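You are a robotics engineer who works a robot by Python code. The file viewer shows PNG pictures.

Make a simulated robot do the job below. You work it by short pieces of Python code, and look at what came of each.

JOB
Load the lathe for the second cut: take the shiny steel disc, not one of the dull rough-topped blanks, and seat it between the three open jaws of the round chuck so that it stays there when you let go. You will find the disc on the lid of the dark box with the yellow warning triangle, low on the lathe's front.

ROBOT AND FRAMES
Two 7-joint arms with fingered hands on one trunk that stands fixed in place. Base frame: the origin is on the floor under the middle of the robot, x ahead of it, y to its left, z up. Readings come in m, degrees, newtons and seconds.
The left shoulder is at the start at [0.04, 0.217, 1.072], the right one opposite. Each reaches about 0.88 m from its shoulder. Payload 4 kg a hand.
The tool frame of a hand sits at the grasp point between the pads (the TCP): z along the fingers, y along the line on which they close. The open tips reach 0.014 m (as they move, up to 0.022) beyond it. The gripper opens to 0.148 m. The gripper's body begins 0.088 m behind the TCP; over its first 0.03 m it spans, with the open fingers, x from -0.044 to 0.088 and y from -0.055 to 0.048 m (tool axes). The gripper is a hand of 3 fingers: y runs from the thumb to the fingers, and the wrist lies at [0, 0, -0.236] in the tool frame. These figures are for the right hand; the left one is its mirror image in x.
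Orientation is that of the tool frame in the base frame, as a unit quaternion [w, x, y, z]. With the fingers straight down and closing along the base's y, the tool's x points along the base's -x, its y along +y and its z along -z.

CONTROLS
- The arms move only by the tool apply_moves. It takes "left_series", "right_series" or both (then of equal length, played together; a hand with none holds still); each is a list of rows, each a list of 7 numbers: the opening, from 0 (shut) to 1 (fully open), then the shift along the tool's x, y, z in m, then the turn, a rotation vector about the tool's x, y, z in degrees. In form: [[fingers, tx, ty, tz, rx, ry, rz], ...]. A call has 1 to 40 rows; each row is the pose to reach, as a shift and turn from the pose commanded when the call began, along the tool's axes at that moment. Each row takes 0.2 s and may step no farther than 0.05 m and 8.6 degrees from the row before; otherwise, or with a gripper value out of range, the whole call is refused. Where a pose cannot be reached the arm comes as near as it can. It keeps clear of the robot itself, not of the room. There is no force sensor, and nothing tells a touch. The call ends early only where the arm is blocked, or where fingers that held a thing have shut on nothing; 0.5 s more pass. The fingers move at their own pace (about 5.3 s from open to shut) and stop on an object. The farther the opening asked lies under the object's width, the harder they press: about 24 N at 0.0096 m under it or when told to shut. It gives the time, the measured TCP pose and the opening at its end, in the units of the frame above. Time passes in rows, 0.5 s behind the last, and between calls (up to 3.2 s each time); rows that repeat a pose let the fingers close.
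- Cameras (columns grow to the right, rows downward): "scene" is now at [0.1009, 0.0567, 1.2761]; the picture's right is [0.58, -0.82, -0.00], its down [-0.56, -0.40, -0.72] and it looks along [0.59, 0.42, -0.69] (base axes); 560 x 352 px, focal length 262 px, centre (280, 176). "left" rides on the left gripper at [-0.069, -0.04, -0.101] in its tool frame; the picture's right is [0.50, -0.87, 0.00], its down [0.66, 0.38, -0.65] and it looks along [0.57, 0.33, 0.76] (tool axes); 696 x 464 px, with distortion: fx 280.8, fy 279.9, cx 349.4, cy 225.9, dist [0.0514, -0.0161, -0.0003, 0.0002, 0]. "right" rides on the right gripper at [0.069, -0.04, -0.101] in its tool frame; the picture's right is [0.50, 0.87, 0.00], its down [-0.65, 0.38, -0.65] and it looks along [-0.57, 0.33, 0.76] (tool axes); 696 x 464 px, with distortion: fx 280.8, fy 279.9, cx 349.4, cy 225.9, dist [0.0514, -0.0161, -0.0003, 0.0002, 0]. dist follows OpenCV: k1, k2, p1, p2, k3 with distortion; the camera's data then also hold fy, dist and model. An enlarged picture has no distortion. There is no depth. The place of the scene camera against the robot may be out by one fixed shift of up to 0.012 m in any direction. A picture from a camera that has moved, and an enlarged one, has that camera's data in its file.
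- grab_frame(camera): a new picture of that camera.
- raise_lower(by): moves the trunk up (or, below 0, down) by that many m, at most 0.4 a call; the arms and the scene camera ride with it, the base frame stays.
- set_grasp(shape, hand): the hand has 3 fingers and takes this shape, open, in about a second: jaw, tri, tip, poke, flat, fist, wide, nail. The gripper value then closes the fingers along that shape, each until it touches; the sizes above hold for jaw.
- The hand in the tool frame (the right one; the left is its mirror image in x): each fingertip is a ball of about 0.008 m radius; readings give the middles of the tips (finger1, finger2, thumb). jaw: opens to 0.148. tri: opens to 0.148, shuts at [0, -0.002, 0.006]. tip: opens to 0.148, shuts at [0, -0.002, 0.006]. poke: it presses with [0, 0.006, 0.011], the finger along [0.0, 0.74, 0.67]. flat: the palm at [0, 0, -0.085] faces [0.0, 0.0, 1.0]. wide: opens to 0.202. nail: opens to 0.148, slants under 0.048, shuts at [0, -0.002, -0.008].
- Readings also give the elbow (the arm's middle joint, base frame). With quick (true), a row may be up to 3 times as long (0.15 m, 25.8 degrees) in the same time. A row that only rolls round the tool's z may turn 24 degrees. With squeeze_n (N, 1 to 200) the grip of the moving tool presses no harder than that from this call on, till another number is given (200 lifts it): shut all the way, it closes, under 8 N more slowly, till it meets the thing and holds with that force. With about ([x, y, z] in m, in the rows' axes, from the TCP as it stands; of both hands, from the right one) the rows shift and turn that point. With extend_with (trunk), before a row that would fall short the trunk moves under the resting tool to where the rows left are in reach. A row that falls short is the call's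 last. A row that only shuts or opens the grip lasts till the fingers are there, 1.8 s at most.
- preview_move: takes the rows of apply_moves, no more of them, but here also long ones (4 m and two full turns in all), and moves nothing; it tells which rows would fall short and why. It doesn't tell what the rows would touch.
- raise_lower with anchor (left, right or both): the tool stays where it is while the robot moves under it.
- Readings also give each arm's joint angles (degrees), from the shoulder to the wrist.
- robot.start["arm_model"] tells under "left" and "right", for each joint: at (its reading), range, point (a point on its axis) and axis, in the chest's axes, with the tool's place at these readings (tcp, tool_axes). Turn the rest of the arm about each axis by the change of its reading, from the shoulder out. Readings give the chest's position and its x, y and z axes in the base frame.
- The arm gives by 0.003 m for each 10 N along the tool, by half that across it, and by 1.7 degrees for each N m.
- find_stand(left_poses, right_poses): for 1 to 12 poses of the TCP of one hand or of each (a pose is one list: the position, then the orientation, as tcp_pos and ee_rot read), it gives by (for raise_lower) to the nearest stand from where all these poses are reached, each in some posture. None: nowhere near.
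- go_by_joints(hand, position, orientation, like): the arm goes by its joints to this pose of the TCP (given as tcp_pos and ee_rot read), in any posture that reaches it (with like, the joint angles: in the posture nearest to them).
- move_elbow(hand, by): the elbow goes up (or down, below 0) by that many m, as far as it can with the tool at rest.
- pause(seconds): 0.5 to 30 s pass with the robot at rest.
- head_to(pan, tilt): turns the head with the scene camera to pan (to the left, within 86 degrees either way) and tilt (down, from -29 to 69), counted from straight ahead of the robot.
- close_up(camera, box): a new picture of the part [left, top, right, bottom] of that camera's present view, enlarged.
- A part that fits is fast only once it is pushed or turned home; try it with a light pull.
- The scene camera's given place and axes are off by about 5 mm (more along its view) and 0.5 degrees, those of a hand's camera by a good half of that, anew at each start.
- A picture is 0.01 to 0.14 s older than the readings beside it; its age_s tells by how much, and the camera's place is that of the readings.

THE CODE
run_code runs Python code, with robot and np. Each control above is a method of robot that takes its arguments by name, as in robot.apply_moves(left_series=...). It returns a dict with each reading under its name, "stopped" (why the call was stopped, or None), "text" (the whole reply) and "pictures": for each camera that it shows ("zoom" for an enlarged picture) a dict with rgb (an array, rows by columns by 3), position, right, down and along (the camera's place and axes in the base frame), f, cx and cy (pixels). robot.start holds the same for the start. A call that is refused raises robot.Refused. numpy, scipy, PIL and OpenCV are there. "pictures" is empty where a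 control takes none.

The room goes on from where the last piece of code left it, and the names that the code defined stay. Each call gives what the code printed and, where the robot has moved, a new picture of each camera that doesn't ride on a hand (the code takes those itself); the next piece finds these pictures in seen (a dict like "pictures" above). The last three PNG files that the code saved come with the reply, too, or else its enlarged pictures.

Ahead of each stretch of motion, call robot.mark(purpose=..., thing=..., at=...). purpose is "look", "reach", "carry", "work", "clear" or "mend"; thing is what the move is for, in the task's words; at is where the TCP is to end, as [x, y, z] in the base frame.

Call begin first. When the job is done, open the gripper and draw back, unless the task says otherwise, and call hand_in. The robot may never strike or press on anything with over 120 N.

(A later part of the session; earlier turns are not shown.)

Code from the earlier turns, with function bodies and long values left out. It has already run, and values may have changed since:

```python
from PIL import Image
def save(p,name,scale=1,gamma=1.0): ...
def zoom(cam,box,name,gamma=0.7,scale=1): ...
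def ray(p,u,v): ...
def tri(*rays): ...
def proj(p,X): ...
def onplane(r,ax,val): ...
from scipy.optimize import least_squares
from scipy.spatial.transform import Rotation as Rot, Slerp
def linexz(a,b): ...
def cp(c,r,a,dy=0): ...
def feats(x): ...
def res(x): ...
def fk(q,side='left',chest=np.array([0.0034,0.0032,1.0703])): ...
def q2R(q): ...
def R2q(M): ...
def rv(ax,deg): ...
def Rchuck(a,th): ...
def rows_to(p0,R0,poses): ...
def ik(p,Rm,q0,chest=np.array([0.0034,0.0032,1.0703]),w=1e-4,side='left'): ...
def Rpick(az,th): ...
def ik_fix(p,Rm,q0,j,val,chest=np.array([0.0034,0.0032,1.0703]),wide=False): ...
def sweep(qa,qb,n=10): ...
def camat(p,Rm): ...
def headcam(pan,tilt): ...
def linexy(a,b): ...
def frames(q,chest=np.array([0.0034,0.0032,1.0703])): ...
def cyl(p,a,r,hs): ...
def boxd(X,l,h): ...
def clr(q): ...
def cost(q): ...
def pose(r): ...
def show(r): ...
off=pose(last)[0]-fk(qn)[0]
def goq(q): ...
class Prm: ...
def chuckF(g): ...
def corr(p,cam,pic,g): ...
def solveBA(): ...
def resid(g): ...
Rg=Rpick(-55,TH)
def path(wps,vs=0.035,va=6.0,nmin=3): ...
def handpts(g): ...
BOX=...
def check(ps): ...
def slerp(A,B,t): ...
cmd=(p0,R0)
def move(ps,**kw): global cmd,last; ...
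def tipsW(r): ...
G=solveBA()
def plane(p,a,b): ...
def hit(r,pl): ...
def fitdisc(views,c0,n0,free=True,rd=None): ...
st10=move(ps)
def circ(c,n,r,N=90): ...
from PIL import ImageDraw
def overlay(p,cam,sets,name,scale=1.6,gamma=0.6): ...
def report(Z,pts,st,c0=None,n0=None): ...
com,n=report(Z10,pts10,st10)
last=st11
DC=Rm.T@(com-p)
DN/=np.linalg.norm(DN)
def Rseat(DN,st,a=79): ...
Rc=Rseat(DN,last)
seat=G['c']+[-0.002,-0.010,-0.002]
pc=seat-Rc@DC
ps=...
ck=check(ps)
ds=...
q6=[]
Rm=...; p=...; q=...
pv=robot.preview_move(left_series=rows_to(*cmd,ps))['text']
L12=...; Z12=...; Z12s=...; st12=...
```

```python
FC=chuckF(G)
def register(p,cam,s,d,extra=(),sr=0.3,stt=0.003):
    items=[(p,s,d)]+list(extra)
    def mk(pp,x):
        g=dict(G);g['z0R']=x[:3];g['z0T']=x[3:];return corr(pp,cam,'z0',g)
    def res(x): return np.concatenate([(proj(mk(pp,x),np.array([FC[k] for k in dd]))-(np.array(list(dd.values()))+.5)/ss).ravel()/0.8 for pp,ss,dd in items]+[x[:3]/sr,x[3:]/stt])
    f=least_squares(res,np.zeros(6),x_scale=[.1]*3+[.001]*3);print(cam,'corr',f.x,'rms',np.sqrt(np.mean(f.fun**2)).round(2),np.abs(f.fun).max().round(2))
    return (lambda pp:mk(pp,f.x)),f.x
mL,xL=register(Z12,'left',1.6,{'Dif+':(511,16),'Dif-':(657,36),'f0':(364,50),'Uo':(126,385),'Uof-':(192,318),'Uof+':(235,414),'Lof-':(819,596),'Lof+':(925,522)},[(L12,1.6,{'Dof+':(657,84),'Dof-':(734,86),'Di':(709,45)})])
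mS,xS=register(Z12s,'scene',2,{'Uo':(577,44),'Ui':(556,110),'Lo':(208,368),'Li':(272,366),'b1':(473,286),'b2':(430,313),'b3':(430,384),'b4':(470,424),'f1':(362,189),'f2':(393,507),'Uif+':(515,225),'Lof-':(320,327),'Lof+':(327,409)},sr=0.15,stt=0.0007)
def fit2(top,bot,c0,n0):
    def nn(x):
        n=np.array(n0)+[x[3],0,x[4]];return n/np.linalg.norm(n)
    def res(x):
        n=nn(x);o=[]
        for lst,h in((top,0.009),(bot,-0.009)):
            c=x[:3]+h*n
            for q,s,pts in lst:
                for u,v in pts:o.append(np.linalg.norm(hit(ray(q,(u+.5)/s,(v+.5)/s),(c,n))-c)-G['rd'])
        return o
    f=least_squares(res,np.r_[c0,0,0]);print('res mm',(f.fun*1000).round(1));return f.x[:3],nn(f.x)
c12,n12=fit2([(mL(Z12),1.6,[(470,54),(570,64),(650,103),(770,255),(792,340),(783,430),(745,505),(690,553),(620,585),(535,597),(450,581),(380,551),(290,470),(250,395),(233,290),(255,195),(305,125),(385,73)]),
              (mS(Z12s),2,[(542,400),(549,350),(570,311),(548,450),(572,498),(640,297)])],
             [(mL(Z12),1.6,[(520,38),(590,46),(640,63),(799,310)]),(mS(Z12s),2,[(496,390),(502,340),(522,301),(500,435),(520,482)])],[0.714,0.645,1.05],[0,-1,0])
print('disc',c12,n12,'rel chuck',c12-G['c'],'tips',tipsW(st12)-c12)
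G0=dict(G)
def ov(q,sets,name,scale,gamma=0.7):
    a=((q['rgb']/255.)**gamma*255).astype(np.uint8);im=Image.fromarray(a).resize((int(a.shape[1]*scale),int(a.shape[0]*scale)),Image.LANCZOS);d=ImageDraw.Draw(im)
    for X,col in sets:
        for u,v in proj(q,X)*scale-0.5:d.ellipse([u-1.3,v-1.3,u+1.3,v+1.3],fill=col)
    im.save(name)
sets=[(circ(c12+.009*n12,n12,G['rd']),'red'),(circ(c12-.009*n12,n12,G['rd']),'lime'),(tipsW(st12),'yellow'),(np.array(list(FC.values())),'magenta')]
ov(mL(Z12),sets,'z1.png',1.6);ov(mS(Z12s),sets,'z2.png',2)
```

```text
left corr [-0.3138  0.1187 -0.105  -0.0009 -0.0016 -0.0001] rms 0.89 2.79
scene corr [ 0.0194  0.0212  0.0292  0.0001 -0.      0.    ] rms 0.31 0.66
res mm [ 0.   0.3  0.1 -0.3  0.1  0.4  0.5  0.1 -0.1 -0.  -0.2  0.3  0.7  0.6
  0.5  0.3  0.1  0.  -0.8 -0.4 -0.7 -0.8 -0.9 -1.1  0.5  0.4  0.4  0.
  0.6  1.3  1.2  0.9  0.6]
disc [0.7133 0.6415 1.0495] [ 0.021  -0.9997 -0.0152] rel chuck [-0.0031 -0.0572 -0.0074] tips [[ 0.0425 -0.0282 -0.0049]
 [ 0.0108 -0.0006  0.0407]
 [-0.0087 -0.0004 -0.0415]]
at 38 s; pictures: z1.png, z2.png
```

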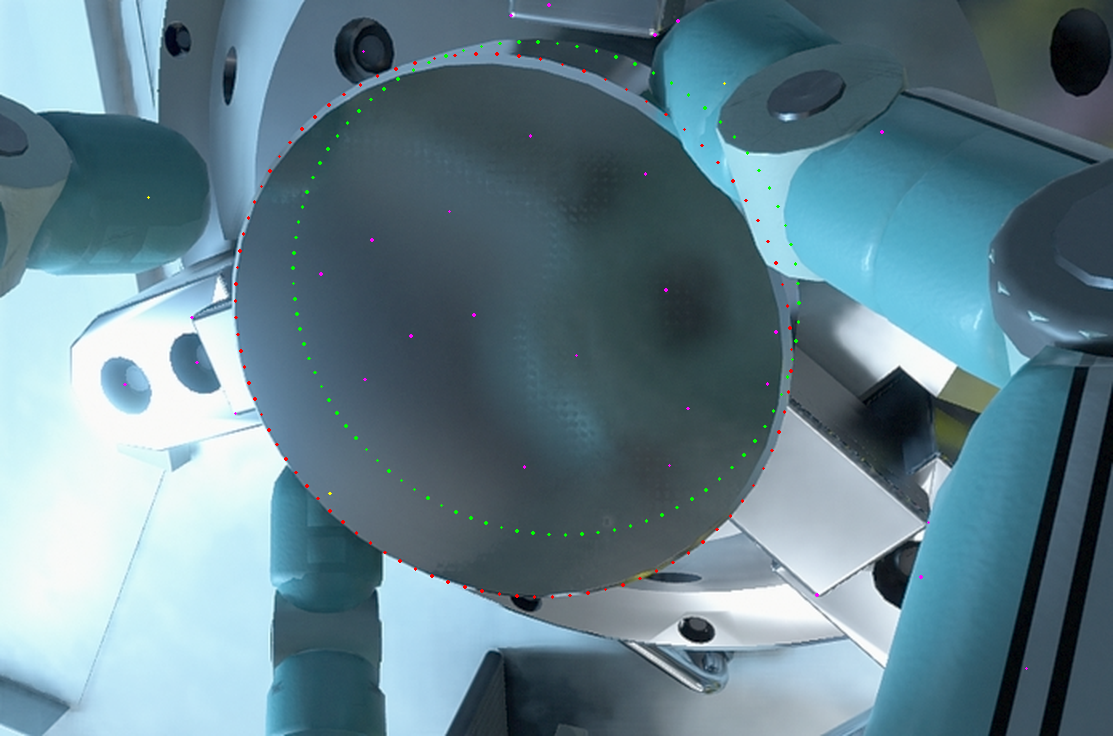

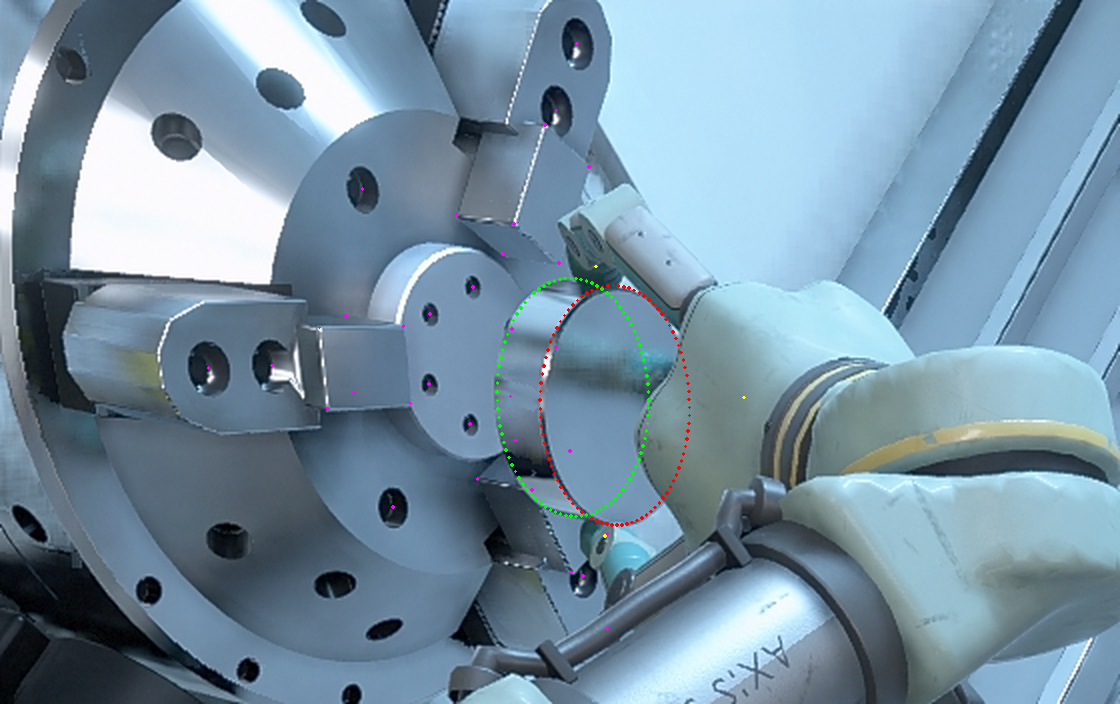

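```python
dR=Rot.from_rotvec(0.7*np.cross(n12,[0,-1,0])).as_matrix()
dR=rv([0,-1,0],1.2)@dR
tgt=G['c']+[-0.0015,-0.027,-0.0008]
pn=tgt+dR@(cmd[0]-c12);Rn=dR@cmd[1]
robot.mark(purpose="carry",thing="shiny steel disc",at=list(map(float,pn+[0,0.017,0])))
st13=move(path([(0.48,cmd[0],cmd[1]),(0.48,pn,Rn)],vs=0.008))
Z13=zoom('left',[270,30,560,320],'z1.png',0.7,scale=1.6)
Z13b=zoom('left',[290,120,540,330],'z3.png',0.7,scale=1.6)
Z13s=zoom('scene',[140,22,238,84],'z2.png',0.8,scale=2)
```

```text
{'stopped': None, 'left_tcp_pos': [0.7356, 0.6522, 1.0581], 'left_ee_rot': [-0.044, 0.418, 0.615, 0.667], 'left_opening': 0.0751, 'left_fingertips': [[-0.0221, 0.0129, 0.0029], [0.039, 0.0227, 0.0061], [0.0, -0.0522, 0.0062]], 'left_joint angles': [82.7, 40.7, -65.3, 46.6, 15.0, -75.9, 59.0], 'left_elbow': [0.3324, 0.4362, 1.0467], 'chest position': [0.0061, 0.0023, 1.0714]}
off cmd [ 0.0003 -0.0009  0.0001] [0.1368 0.2665 0.3406]
z1.png (460, 696, 3) {'position': array([0.7056, 0.5463, 0.9945]), 'right': array([-0.8188,  0.4365, -0.373 ]), 'down': array([-0.5369, -0.3523,  0.7665]), 'along': array([0.2032, 0.8278, 0.5228]), 'f': 451.8, 'cx': 246.1, 'cy': 308.9, 'age_s': 0.106}
z3.png (460, 696, 3) {'position': array([0.7056, 0.5463, 0.9945]), 'right': array([-0.8188,  0.4365, -0.373 ]), 'down': array([-0.5369, -0.3523,  0.7665]), 'along': array([0.2032, 0.8278, 0.5228]), 'f': 618.1, 'cx': 207.5, 'cy': 231.7, 'age_s': 0.106}
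z2.png (352, 560, 3) {'position': array([0.1129, 0.0497, 1.2808]), 'right': array([ 0.4695, -0.8829,  0.0002]), 'down': array([-0.5727, -0.3047, -0.761 ]), 'along': array([ 0.672 ,  0.3572, -0.6487]), 'f': 1488.9, 'cx': 796.6, 'cy': 874.3, 'age_s': 0.105}
at 39 s; pictures: scene, z1.png, z3.png, z2.png
```

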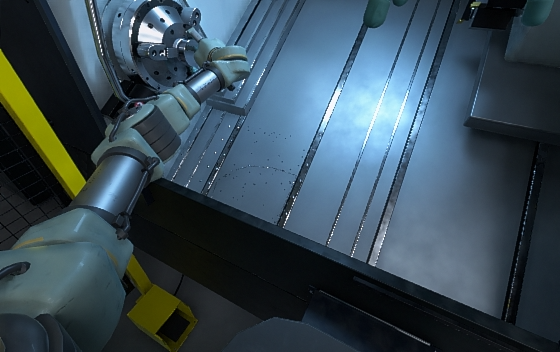

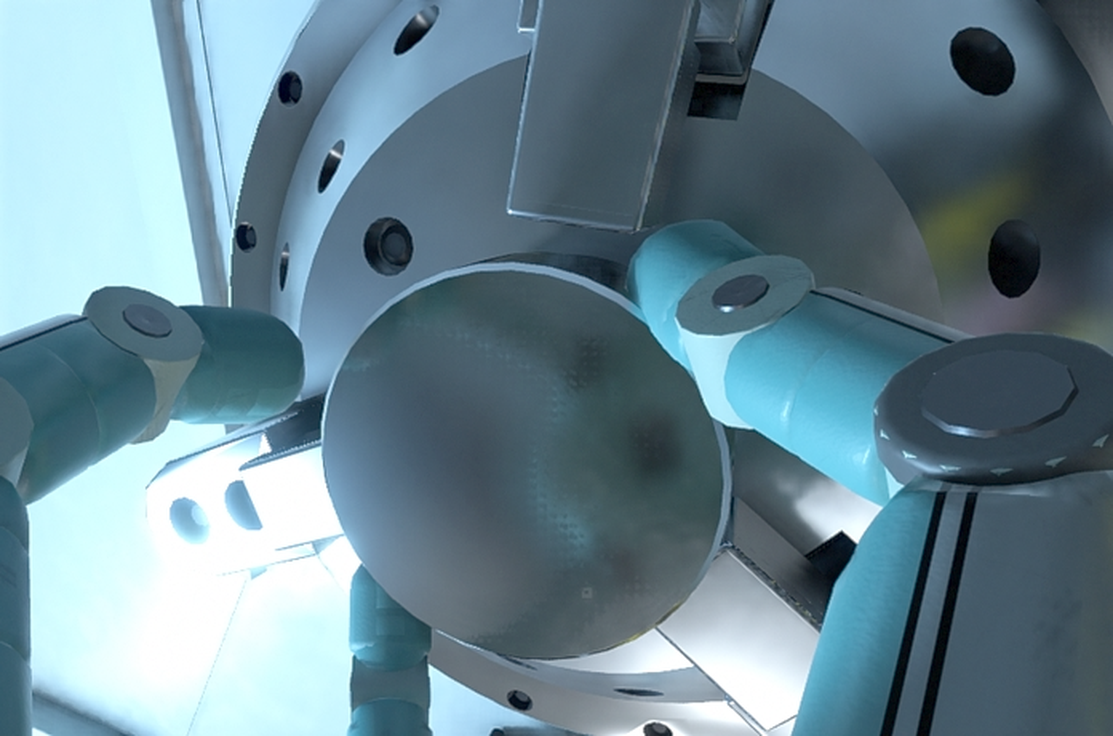

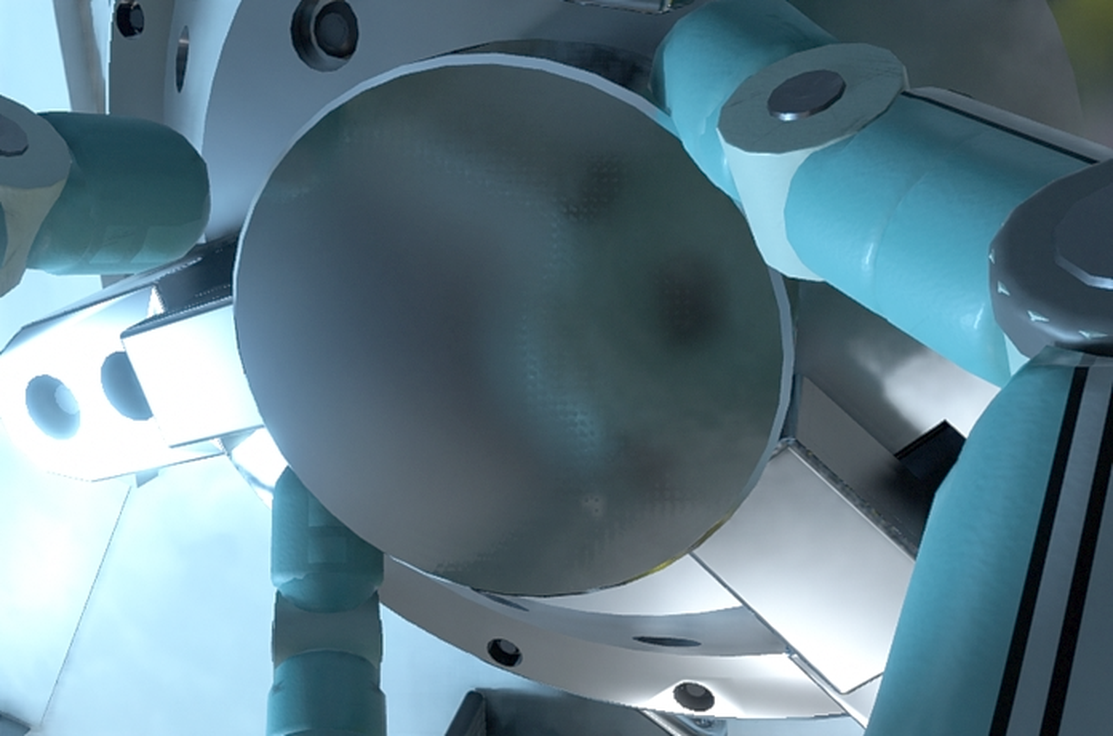

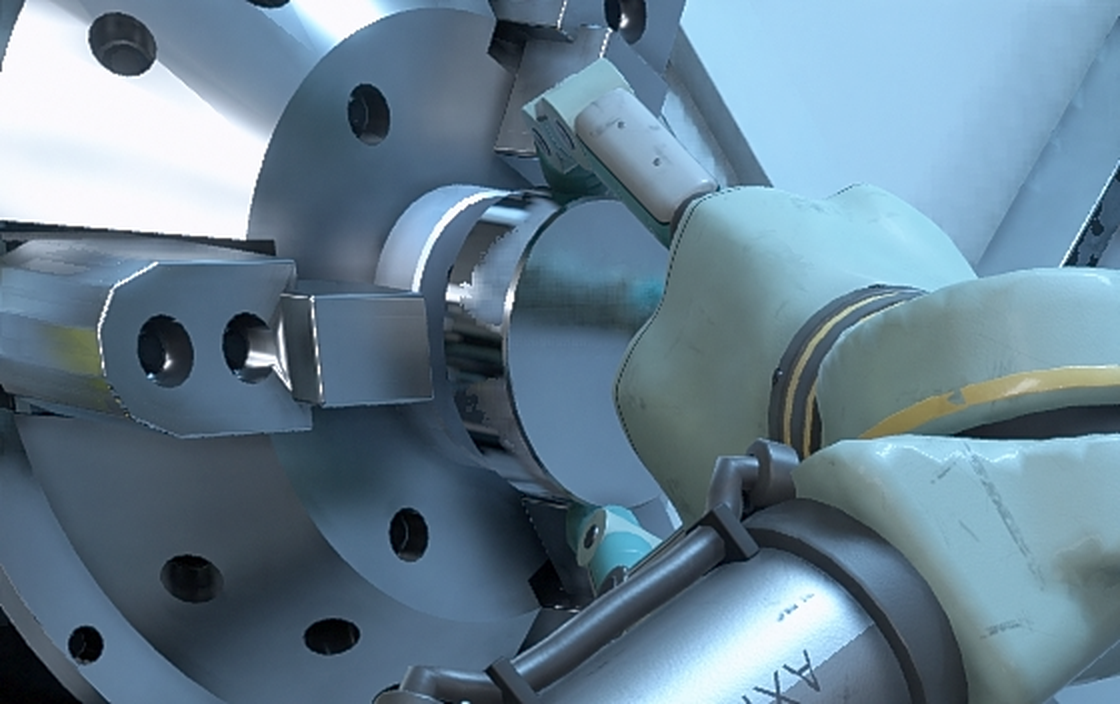

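```python
mL,xL=register(Z13,'left',1.6,{'Dif+':(507,214),'Dif-':(639,233),'f0':(388,246),'Uo':(190,521)},[(Z13b,1.6,{'Uof-':(120,335),'Uof+':(169,447),'Lof-':(843,695),'Lif+':(792,437)})])
SPTS={'Lo':(165,350),'Li':(249,348),'f1':(368,114),'f2':(408,534),'Lof-':(311,296),'Lof+':(320,406),'Lif-':(424,294),'Lif+':(432,400),'Uib+':(495,151)}
mS,xS=register(Z13s,'scene',2,SPTS,sr=0.15,stt=0.0007)
LT=[(470,54),(570,64),(650,103),(770,255),(792,340),(783,430),(745,505),(690,553),(620,585),(535,597),(450,581),(380,551),(290,470),(250,395),(233,290),(255,195),(305,125),(385,73)];LB=[(520,38),(590,46),(640,63),(799,310)]
c13,n13=fit2([(mL(Z13b),1.6,LT),(mS(Z13s),2,[(502,340),(510,280),(535,226),(510,410),(545,475),(600,195)])],
             [(mL(Z13b),1.6,LB),(mS(Z13s),2,[(443,330),(451,268),(476,220),(452,400),(480,457)])],tgt,[0,-1,0])
def gaps(c,T=None):
    d=c-G['c'];o={}
    for k,n in enumerate('ULD'):
        a=np.radians(G['a0']+120*k);e=np.array([np.cos(a),0,np.sin(a)]);t=np.array([-np.sin(a),0,np.cos(a)]);o[n]=round(float(G['rj']-G['rd']-d@e)*1000,1)
        if T is not None:o[n+'tip']=round(min(float(np.hypot(max(0,G['rj']-(x-G['c'])@e),max(0,abs((x-G['c'])@t)-G['w']))) for x in T)*1000-9,1)
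    return o
print(c13-G['c'],n13,gaps(c13,tipsW(st13)),tipsW(st13)-c13)
```

```text
left corr [-0.062   0.2004 -0.0331 -0.0019 -0.0012  0.0012] rms 1.03 2.87
scene corr [ 0.0712  0.0438 -0.0466  0.0001 -0.     -0.    ] rms 0.64 1.58
res mm [ 0.2  0.3 -0.1 -0.6 -0.1  0.2  0.5  0.3  0.1  0.2 -0.1  0.3  0.5  0.4
  0.4  0.5  0.3  0.2 -1.  -0.5  0.3 -0.6 -0.6 -0.3  0.7  0.5  0.5  0.2
  0.7  1.1  0.7  1.1  1.2]
[-0.0019 -0.026   0.0003] [-0.016  -0.9997 -0.0163] {'U': 5.8, 'Utip': 0.8, 'L': 2.9, 'Ltip': 43.1, 'D': 5.6, 'Dtip': 1.0} [[ 0.0442 -0.0312 -0.0028]
 [ 0.0119 -0.003   0.0419]
 [-0.0057 -0.0027 -0.0407]]
at 39 s; pictures: none, as the robot has not moved
```

```python
pn=cmd[0]+[-0.0010,0.0178,-0.0010]
robot.mark(purpose="work",thing="shiny steel disc",at=list(map(float,pn)))
ps=[(0.48,cmd[0]+np.array([-0.001*min(1,3*t),0.0178*t,-0.001*min(1,3*t)]),cmd[1]) for t in(0.12,0.32,0.54,0.74,0.89,1.0)]
st14=move(ps)
Z14=zoom('left',[270,30,560,320],'z1.png',0.7,scale=1.6)
Z14b=zoom('left',[290,120,540,330],'z3.png',0.7,scale=1.6)
Z14s=zoom('scene',[140,22,238,84],'z2.png',0.8,scale=2)
```

```text
{'stopped': None, 'left_tcp_pos': [0.7341, 0.6704, 1.0566], 'left_ee_rot': [-0.044, 0.418, 0.616, 0.667], 'left_opening': 0.075, 'left_fingertips': [[-0.0221, 0.0129, 0.0029], [0.039, 0.0227, 0.0061], [0.0, -0.0522, 0.0062]], 'left_joint angles': [83.4, 40.8, -65.8, 43.0, 14.0, -71.6, 57.7], 'left_elbow': [0.3348, 0.4357, 1.0524], 'chest position': [0.006, 0.0018, 1.0714]}
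off cmd [-0.0002 -0.0005 -0.0004] [0.0602 0.2617 0.3883]
z1.png (460, 696, 3) {'position': array([0.7048, 0.5619, 0.9935]), 'right': array([-0.8192,  0.4347, -0.374 ]), 'down': array([-0.5366, -0.3508,  0.7675]), 'along': array([0.2025, 0.8294, 0.5207]), 'f': 451.8, 'cx': 246.1, 'cy': 308.9, 'age_s': 0.113}
z3.png (460, 696, 3) {'position': array([0.7048, 0.5619, 0.9935]), 'right': array([-0.8192,  0.4347, -0.374 ]), 'down': array([-0.5366, -0.3508,  0.7675]), 'along': array([0.2025, 0.8294, 0.5207]), 'f': 618.1, 'cx': 207.5, 'cy': 231.7, 'age_s': 0.113}
z2.png (352, 560, 3) {'position': array([0.1128, 0.049 , 1.2808]), 'right': array([ 0.4693, -0.883 , -0.0002]), 'down': array([-0.5727, -0.3042, -0.7612]), 'along': array([ 0.6721,  0.3574, -0.6485]), 'f': 1488.9, 'cx': 796.6, 'cy': 874.3, 'age_s': 0.112}
at 41 s; pictures: scene, z1.png, z3.png, z2.png
```

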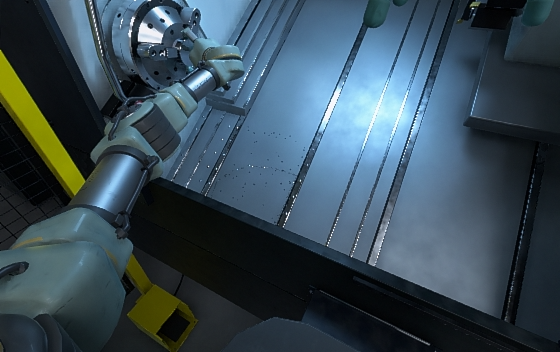

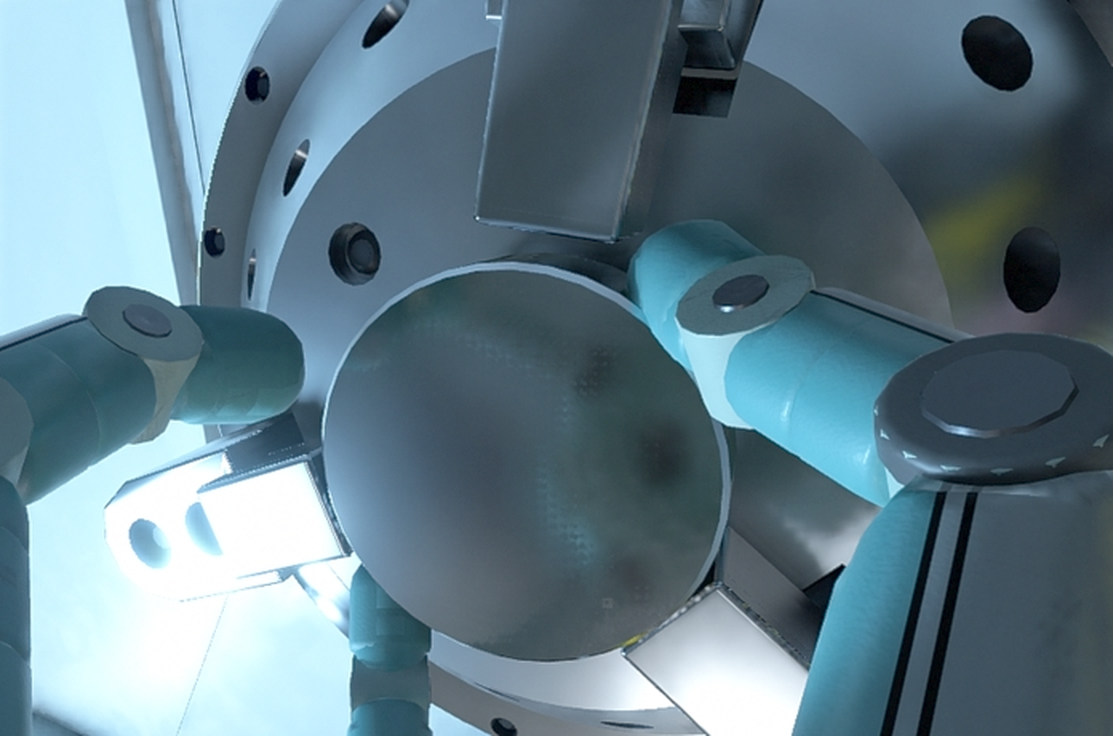

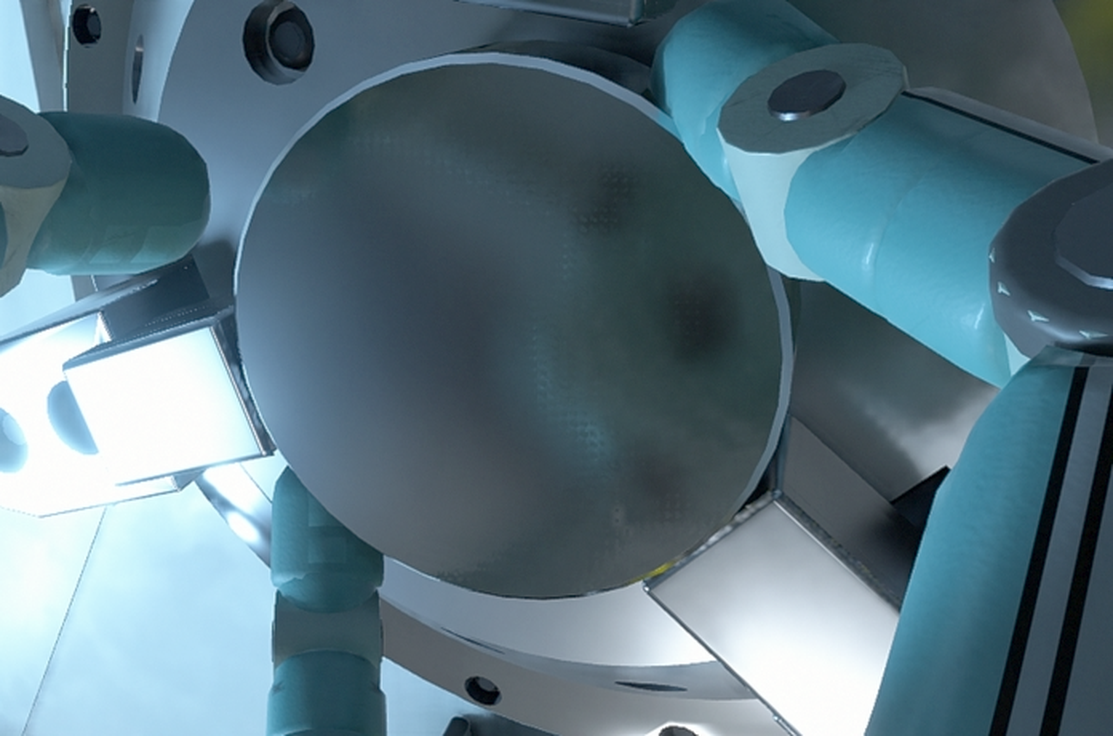

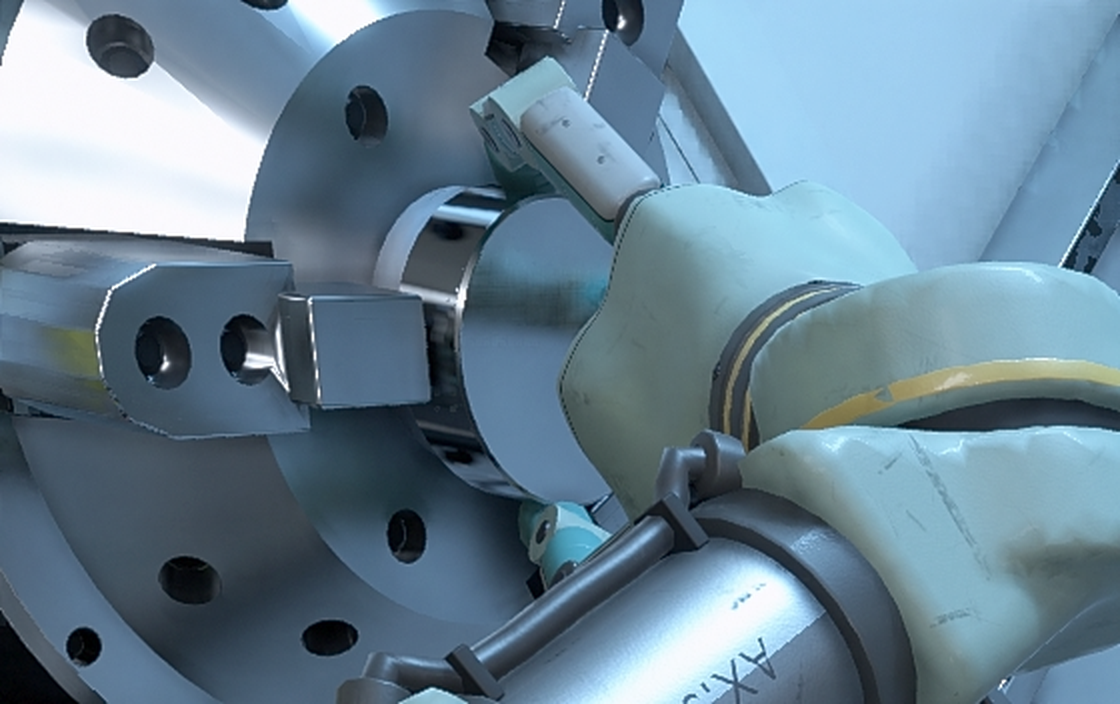

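```python
mL,xL=register(Z14,'left',1.6,{'Dif+':(474,220),'Dif-':(616,243),'f0':(355,253),'Uo':(149,543)},[(Z14b,1.6,{'Uof-':(62,365),'Uof+':(116,486),'Uif-':(217,318),'Uif+':(268,457),'Lif-':(644,585),'Lif+':(778,491)})])
SP14={'Lo':(163,352),'Li':(246,349),'f1':(366,116),'f2':(406,536),'Lof-':(309,297),'Lof+':(318,408),'Lif-':(422,296),'Lif+':(430,402)}
mS,xS=register(Z14s,'scene',2,SP14,sr=0.15,stt=0.0007)
LT14=[(470,53),(570,64),(650,103),(770,255),(792,340),(781,430),(743,505),(690,553),(620,587),(535,599),(450,584),(380,553),(290,470),(250,395),(234,290),(256,195),(305,125),(385,73)]
c14,n14=fit2([(mL(Z14b),1.6,LT14),(mS(Z14s),2,[(454,340),(461,280),(487,223),(461,405),(496,470),(550,194)])],
             [(mL(Z14b),1.6,LB),(mS(Z14s),2,[(403,270),(428,220),(465,191),(428,448),(480,490)])],tgt+[0,0.016,0],[0,-1,0])
print(c14-G['c'],n14,gaps(c14,tipsW(st14)),tipsW(st14)-c14,c14-c13)
for st in(st12,st13,st14):print(fk(st['left_joint angles'],chest=np.array(st['chest position']))[0],st['left_tcp_pos'])
```

```text
left corr [-0.1654  0.3991 -0.0012 -0.001  -0.002   0.0016] rms 1.29 2.77
scene corr [ 0.0607  0.0373 -0.0108  0.0001  0.     -0.    ] rms 0.66 1.43
res mm [ 0.3  0.3 -0.1 -0.6 -0.2 -0.1  0.2  0.1  0.2  0.3  0.2  0.4  0.4  0.4
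  0.2  0.3  0.4  0.3 -0.8 -0.3  0.6 -0.1 -0.3 -0.3  0.7  0.5  0.5  0.1
  1.   0.7  0.1  1.6  0.6]
[-0.0025 -0.0112 -0.0007] [-0.0108 -0.9998 -0.0139] {'U': 7.0, 'Utip': 2.0, 'L': 2.5, 'Ltip': 42.6, 'D': 4.9, 'Dtip': 2.1} [[ 0.0434 -0.0278 -0.0033]
 [ 0.0111  0.0005  0.0414]
 [-0.0066  0.0006 -0.0412]] [-0.0007  0.0148 -0.001 ]
[0.7295 0.6205 1.0579] [0.7326, 0.6236, 1.0489]
[0.7314 0.6502 1.0646] [0.7356, 0.6522, 1.0581]
[0.7305 0.6666 1.064 ] [0.7341, 0.6704, 1.0566]
at 41 s; pictures: none, as the robot has not moved
```

```python
b=cmd[0].copy()
robot.mark(purpose="work",thing="shiny steel disc",at=list(map(float,b+[-0.004,0.002,-0.0065])))
st15=move([(0.48,b+d,cmd[1]) for d in([0,0.001,0],[0,0.002,0],[-0.001,0.002,-0.0018],[-0.002,0.002,-0.0036])])
Z15=zoom('left',[270,30,560,320],'z1.png',0.7,scale=1.6)
Z15b=zoom('left',[290,120,540,330],'z3.png',0.7,scale=1.6)
Z15s=zoom('scene',[140,22,238,84],'z2.png',0.8,scale=2)
```

```text
{'stopped': None, 'left_tcp_pos': [0.7332, 0.6701, 1.0533], 'left_ee_rot': [-0.042, 0.419, 0.615, 0.667], 'left_opening': 0.0749, 'left_fingertips': [[-0.0221, 0.0129, 0.0029], [0.039, 0.0227, 0.0061], [0.0, -0.0522, 0.0062]], 'left_joint angles': [82.8, 41.2, -65.6, 43.7, 13.9, -71.8, 58.1], 'left_elbow': [0.3312, 0.4357, 1.0463], 'chest position': [0.0064, 0.0021, 1.0705]}
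off cmd [ 0.0009 -0.0028 -0.0001] [0.0363 0.202  0.1171]
z1.png (460, 696, 3) {'position': array([0.7034, 0.5631, 0.9921]), 'right': array([-0.8193,  0.4347, -0.3739]), 'down': array([-0.5371, -0.3534,  0.766 ]), 'along': array([0.2008, 0.8284, 0.523 ]), 'f': 451.8, 'cx': 246.1, 'cy': 308.9, 'age_s': 0.118}
z3.png (460, 696, 3) {'position': array([0.7034, 0.5631, 0.9921]), 'right': array([-0.8193,  0.4347, -0.3739]), 'down': array([-0.5371, -0.3534,  0.766 ]), 'along': array([0.2008, 0.8284, 0.523 ]), 'f': 618.1, 'cx': 207.5, 'cy': 231.7, 'age_s': 0.118}
z2.png (352, 560, 3) {'position': array([0.1129, 0.0484, 1.2809]), 'right': array([ 0.4693, -0.883 , -0.0007]), 'down': array([-0.5728, -0.3038, -0.7614]), 'along': array([ 0.6721,  0.3577, -0.6483]), 'f': 1488.9, 'cx': 796.6, 'cy': 874.3, 'age_s': 0.117}
at 42 s; pictures: scene, z1.png, z3.png, z2.png
```

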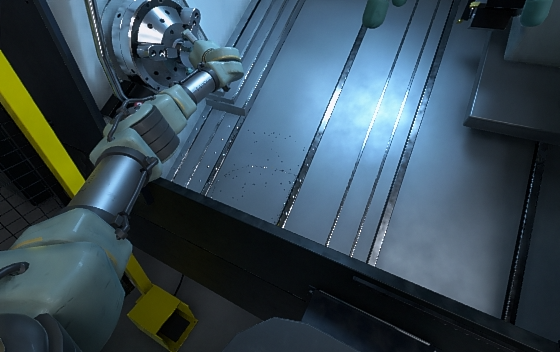

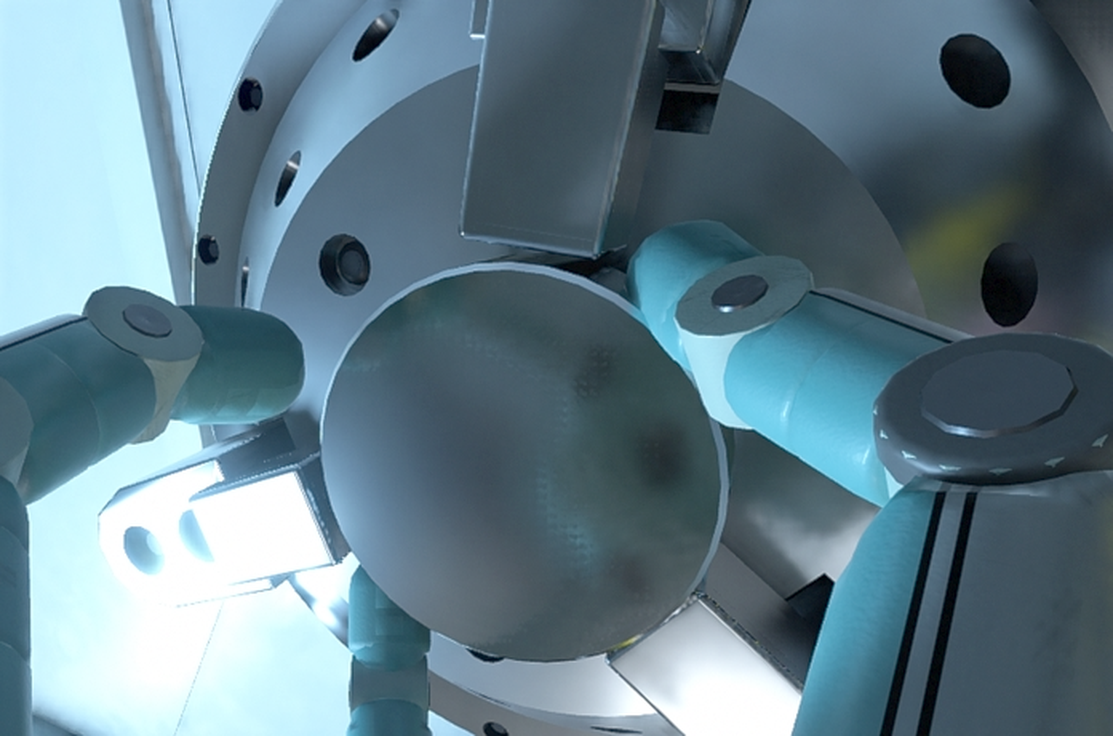

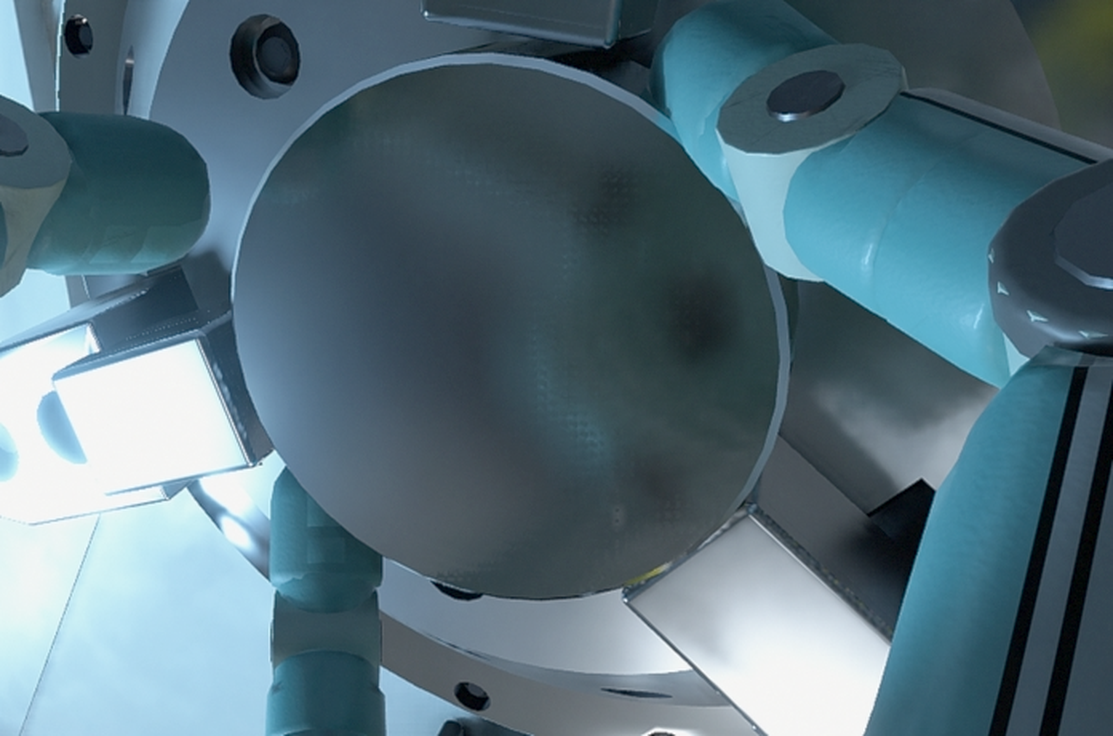

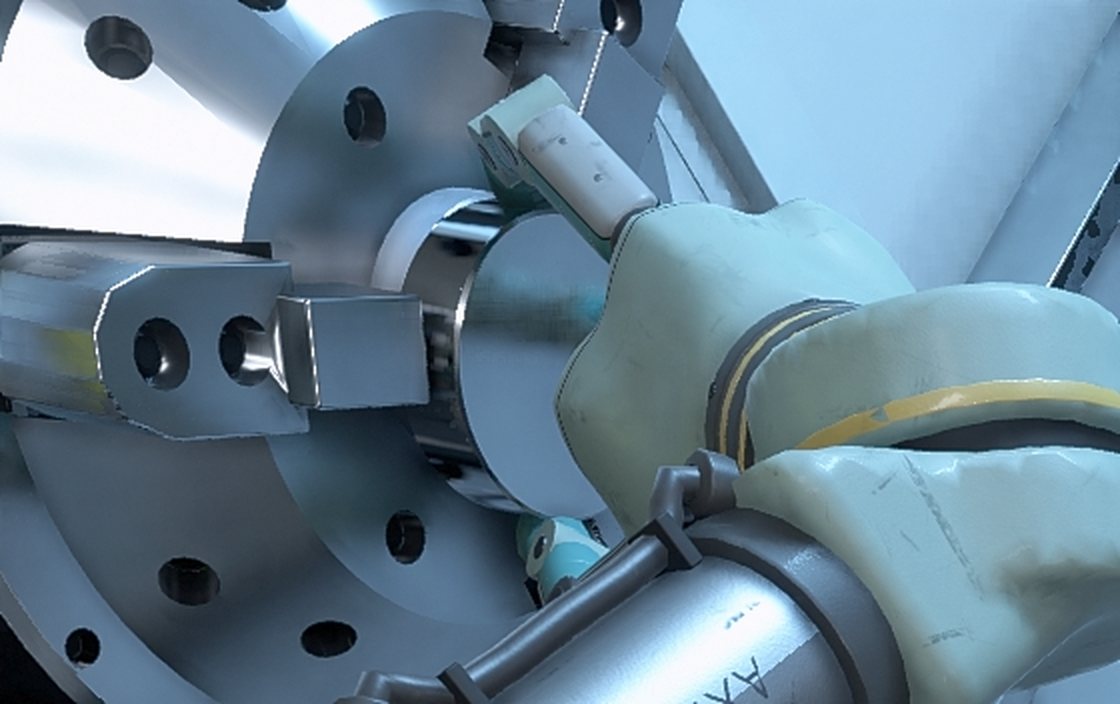

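```python
mL,xL=register(Z15,'left',1.6,{'Dif+':(459,236),'Dif-':(598,259),'f0':(345,264),'Uo':(144,550)},[(Z15b,1.6,{'Uof-':(52,376),'Uof+':(104,494),'Uif-':(201,330),'Uif+':(250,466),'Lif-':(622,597),'Lif+':(753,505)})])
SP15={k:(u-1.5,v+1.5) for k,(u,v) in SP14.items()}
mS,xS=register(Z15s,'scene',2,SP15,sr=0.15,stt=0.0007)
LT15=[(u-2,v+0.5) for u,v in LT14]
c15,n15=fit2([(mL(Z15b),1.6,LT15),(mS(Z15s),2,[(453,350),(459,295),(485,238),(459,420),(494,485),(548,209)])],
             [(mL(Z15b),1.6,[(520,39),(798,310)]),(mS(Z15s),2,[(402,285),(427,234),(463,206),(426,462),(478,504)])],c14,[0,-1,0])
print(c15-G['c'],n15,gaps(c15,tipsW(st15)),tipsW(st15)-c15,c15-c14)
Zg=zoom('left',[340,110,460,190],'z1.png',0.5,scale=1.6)
Zg2=zoom('left',[400,220,520,300],'z2.png',0.6,scale=1.6)
```

```text
left corr [-0.0303  0.2863 -0.139  -0.0012 -0.0026 -0.0005] rms 1.24 2.75
scene corr [ 0.0641  0.0435 -0.0164  0.0001  0.0001 -0.    ] rms 0.67 1.46
res mm [ 0.3  0.4  0.1 -0.3  0.1  0.1  0.3  0.1  0.1  0.1  0.   0.3  0.4  0.4
  0.3  0.4  0.3  0.3 -1.  -0.2  0.8 -0.  -0.3 -0.1  0.8  0.3  0.8  0.7
  0.2  1.4  0.4]
[-0.0036 -0.0108 -0.0037] [-0.0016 -0.9999 -0.016 ] {'U': 10.0, 'Utip': 2.9, 'L': 2.0, 'Ltip': 40.6, 'D': 2.4, 'Dtip': 2.8} [[ 0.0436 -0.0286 -0.0036]
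 [ 0.0113 -0.0002  0.0411]
 [-0.0062  0.     -0.0415]] [-0.0011  0.0004 -0.003 ]
z1.png (460, 696, 3) {'position': array([0.7034, 0.5631, 0.9921]), 'right': array([-0.8193,  0.4347, -0.3739]), 'down': array([-0.5371, -0.3534,  0.766 ]), 'along': array([0.2008, 0.8284, 0.523 ]), 'f': 1623.6, 'cx': 57.9, 'cy': 666.2, 'age_s': 0.118}
z2.png (460, 696, 3) {'position': array([0.7034, 0.5631, 0.9921]), 'right': array([-0.8193,  0.4347, -0.3739]), 'down': array([-0.5371, -0.3534,  0.766 ]), 'along': array([0.2008, 0.8284, 0.523 ]), 'f': 1617.0, 'cx': -279.9, 'cy': 33.7, 'age_s': 0.118}
at 42 s; pictures: z1.png, z2.png
```

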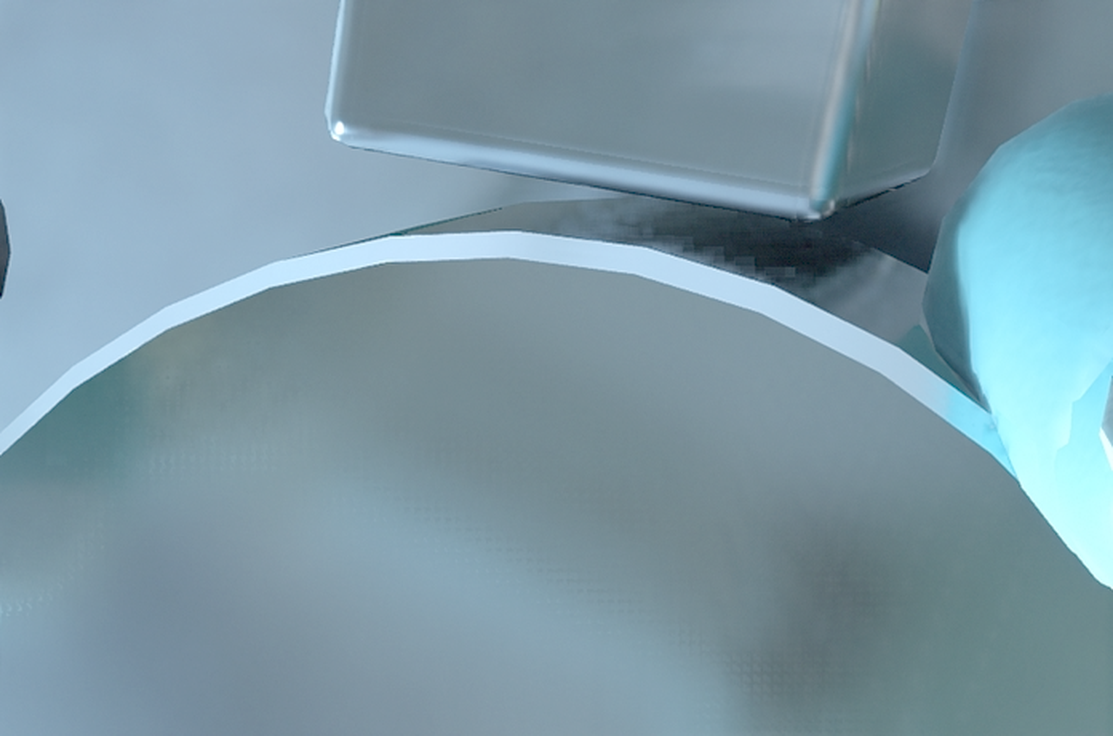

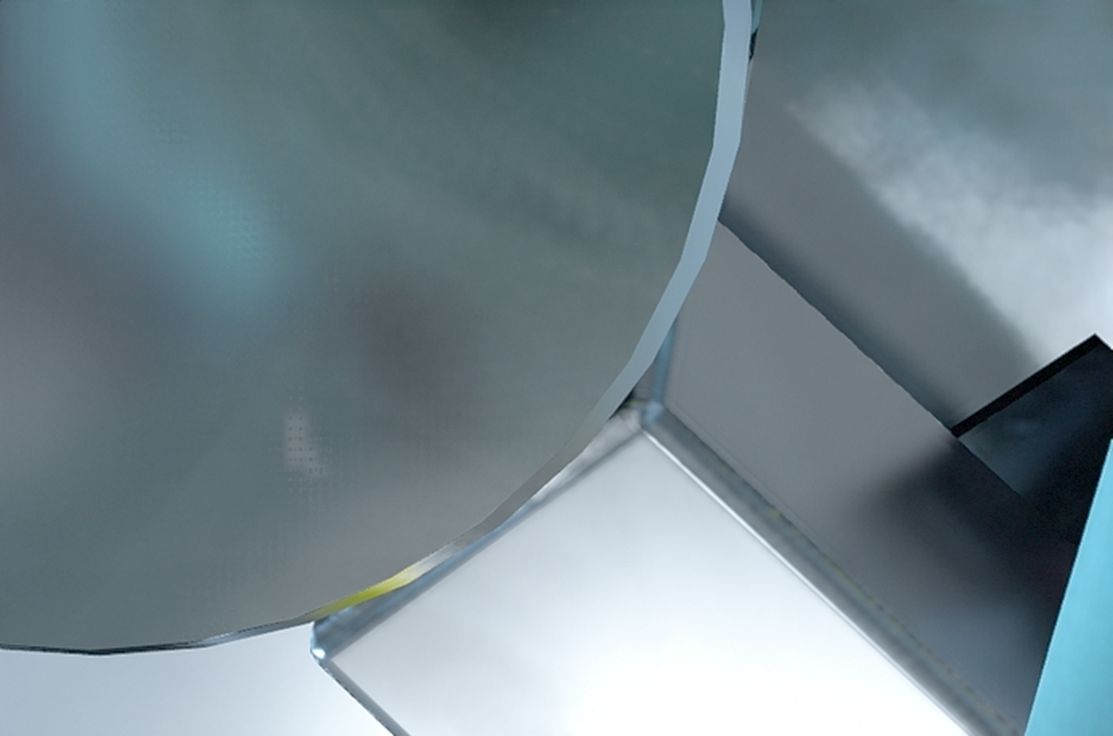

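```python
print(pose(last)[1]@np.array([-0.4356,0.2476,-0.8654]))
b=cmd[0].copy();Rb=cmd[1].copy()
ps=[]
for t in(0.35,0.72,1.0):
    dR=rv([1,0,0],-0.3*t);ps.append((0.48,c15+dR@(b-c15)+np.array([-0.0025,0,-0.0030])*t,dR@Rb))
robot.mark(purpose="work",thing="shiny steel disc",at=list(map(float,ps[-1][1])))
st16=move(ps)
Zg=zoom('left',[340,110,460,190],'z1.png',0.5,scale=1.6)
Z16b=zoom('left',[290,120,540,330],'z3.png',0.7,scale=1.6)
Z16s=zoom('scene',[140,22,238,84],'z2.png',0.8,scale=2)
```

```text
[-0.0162 -0.9996  0.0211]
{'stopped': None, 'left_tcp_pos': [0.7302, 0.6703, 1.0484], 'left_ee_rot': [-0.041, 0.418, 0.616, 0.666], 'left_opening': 0.0742, 'left_fingertips': [[-0.0246, 0.0133, 0.0041], [0.0372, 0.0234, 0.0069], [0.0001, -0.0514, 0.0063]], 'left_joint angles': [82.3, 41.8, -65.2, 45.0, 14.1, -72.4, 58.5], 'left_elbow': [0.3322, 0.4384, 1.0453], 'chest position': [0.0065, 0.0022, 1.0705]}
off cmd [ 0.0004 -0.0026 -0.0021] [0.1459 0.0989 0.1634]
z1.png (460, 696, 3) {'position': array([0.7013, 0.5627, 0.9888]), 'right': array([-0.8174,  0.4349, -0.378 ]), 'down': array([-0.5391, -0.3455,  0.7681]), 'along': array([0.2034, 0.8316, 0.5168]), 'f': 1623.6, 'cx': 57.9, 'cy': 666.2, 'age_s': 0.106}
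z3.png (460, 696, 3) {'position': array([0.7013, 0.5627, 0.9888]), 'right': array([-0.8174,  0.4349, -0.378 ]), 'down': array([-0.5391, -0.3455,  0.7681]), 'along': array([0.2034, 0.8316, 0.5168]), 'f': 618.1, 'cx': 207.5, 'cy': 231.7, 'age_s': 0.106}
z2.png (352, 560, 3) {'position': array([0.113 , 0.0485, 1.2809]), 'right': array([ 0.4694, -0.883 , -0.0007]), 'down': array([-0.5728, -0.3039, -0.7613]), 'along': array([ 0.672 ,  0.3578, -0.6484]), 'f': 1488.9, 'cx': 796.6, 'cy': 874.3, 'age_s': 0.105}
at 43 s; pictures: scene, z1.png, z3.png, z2.png
```

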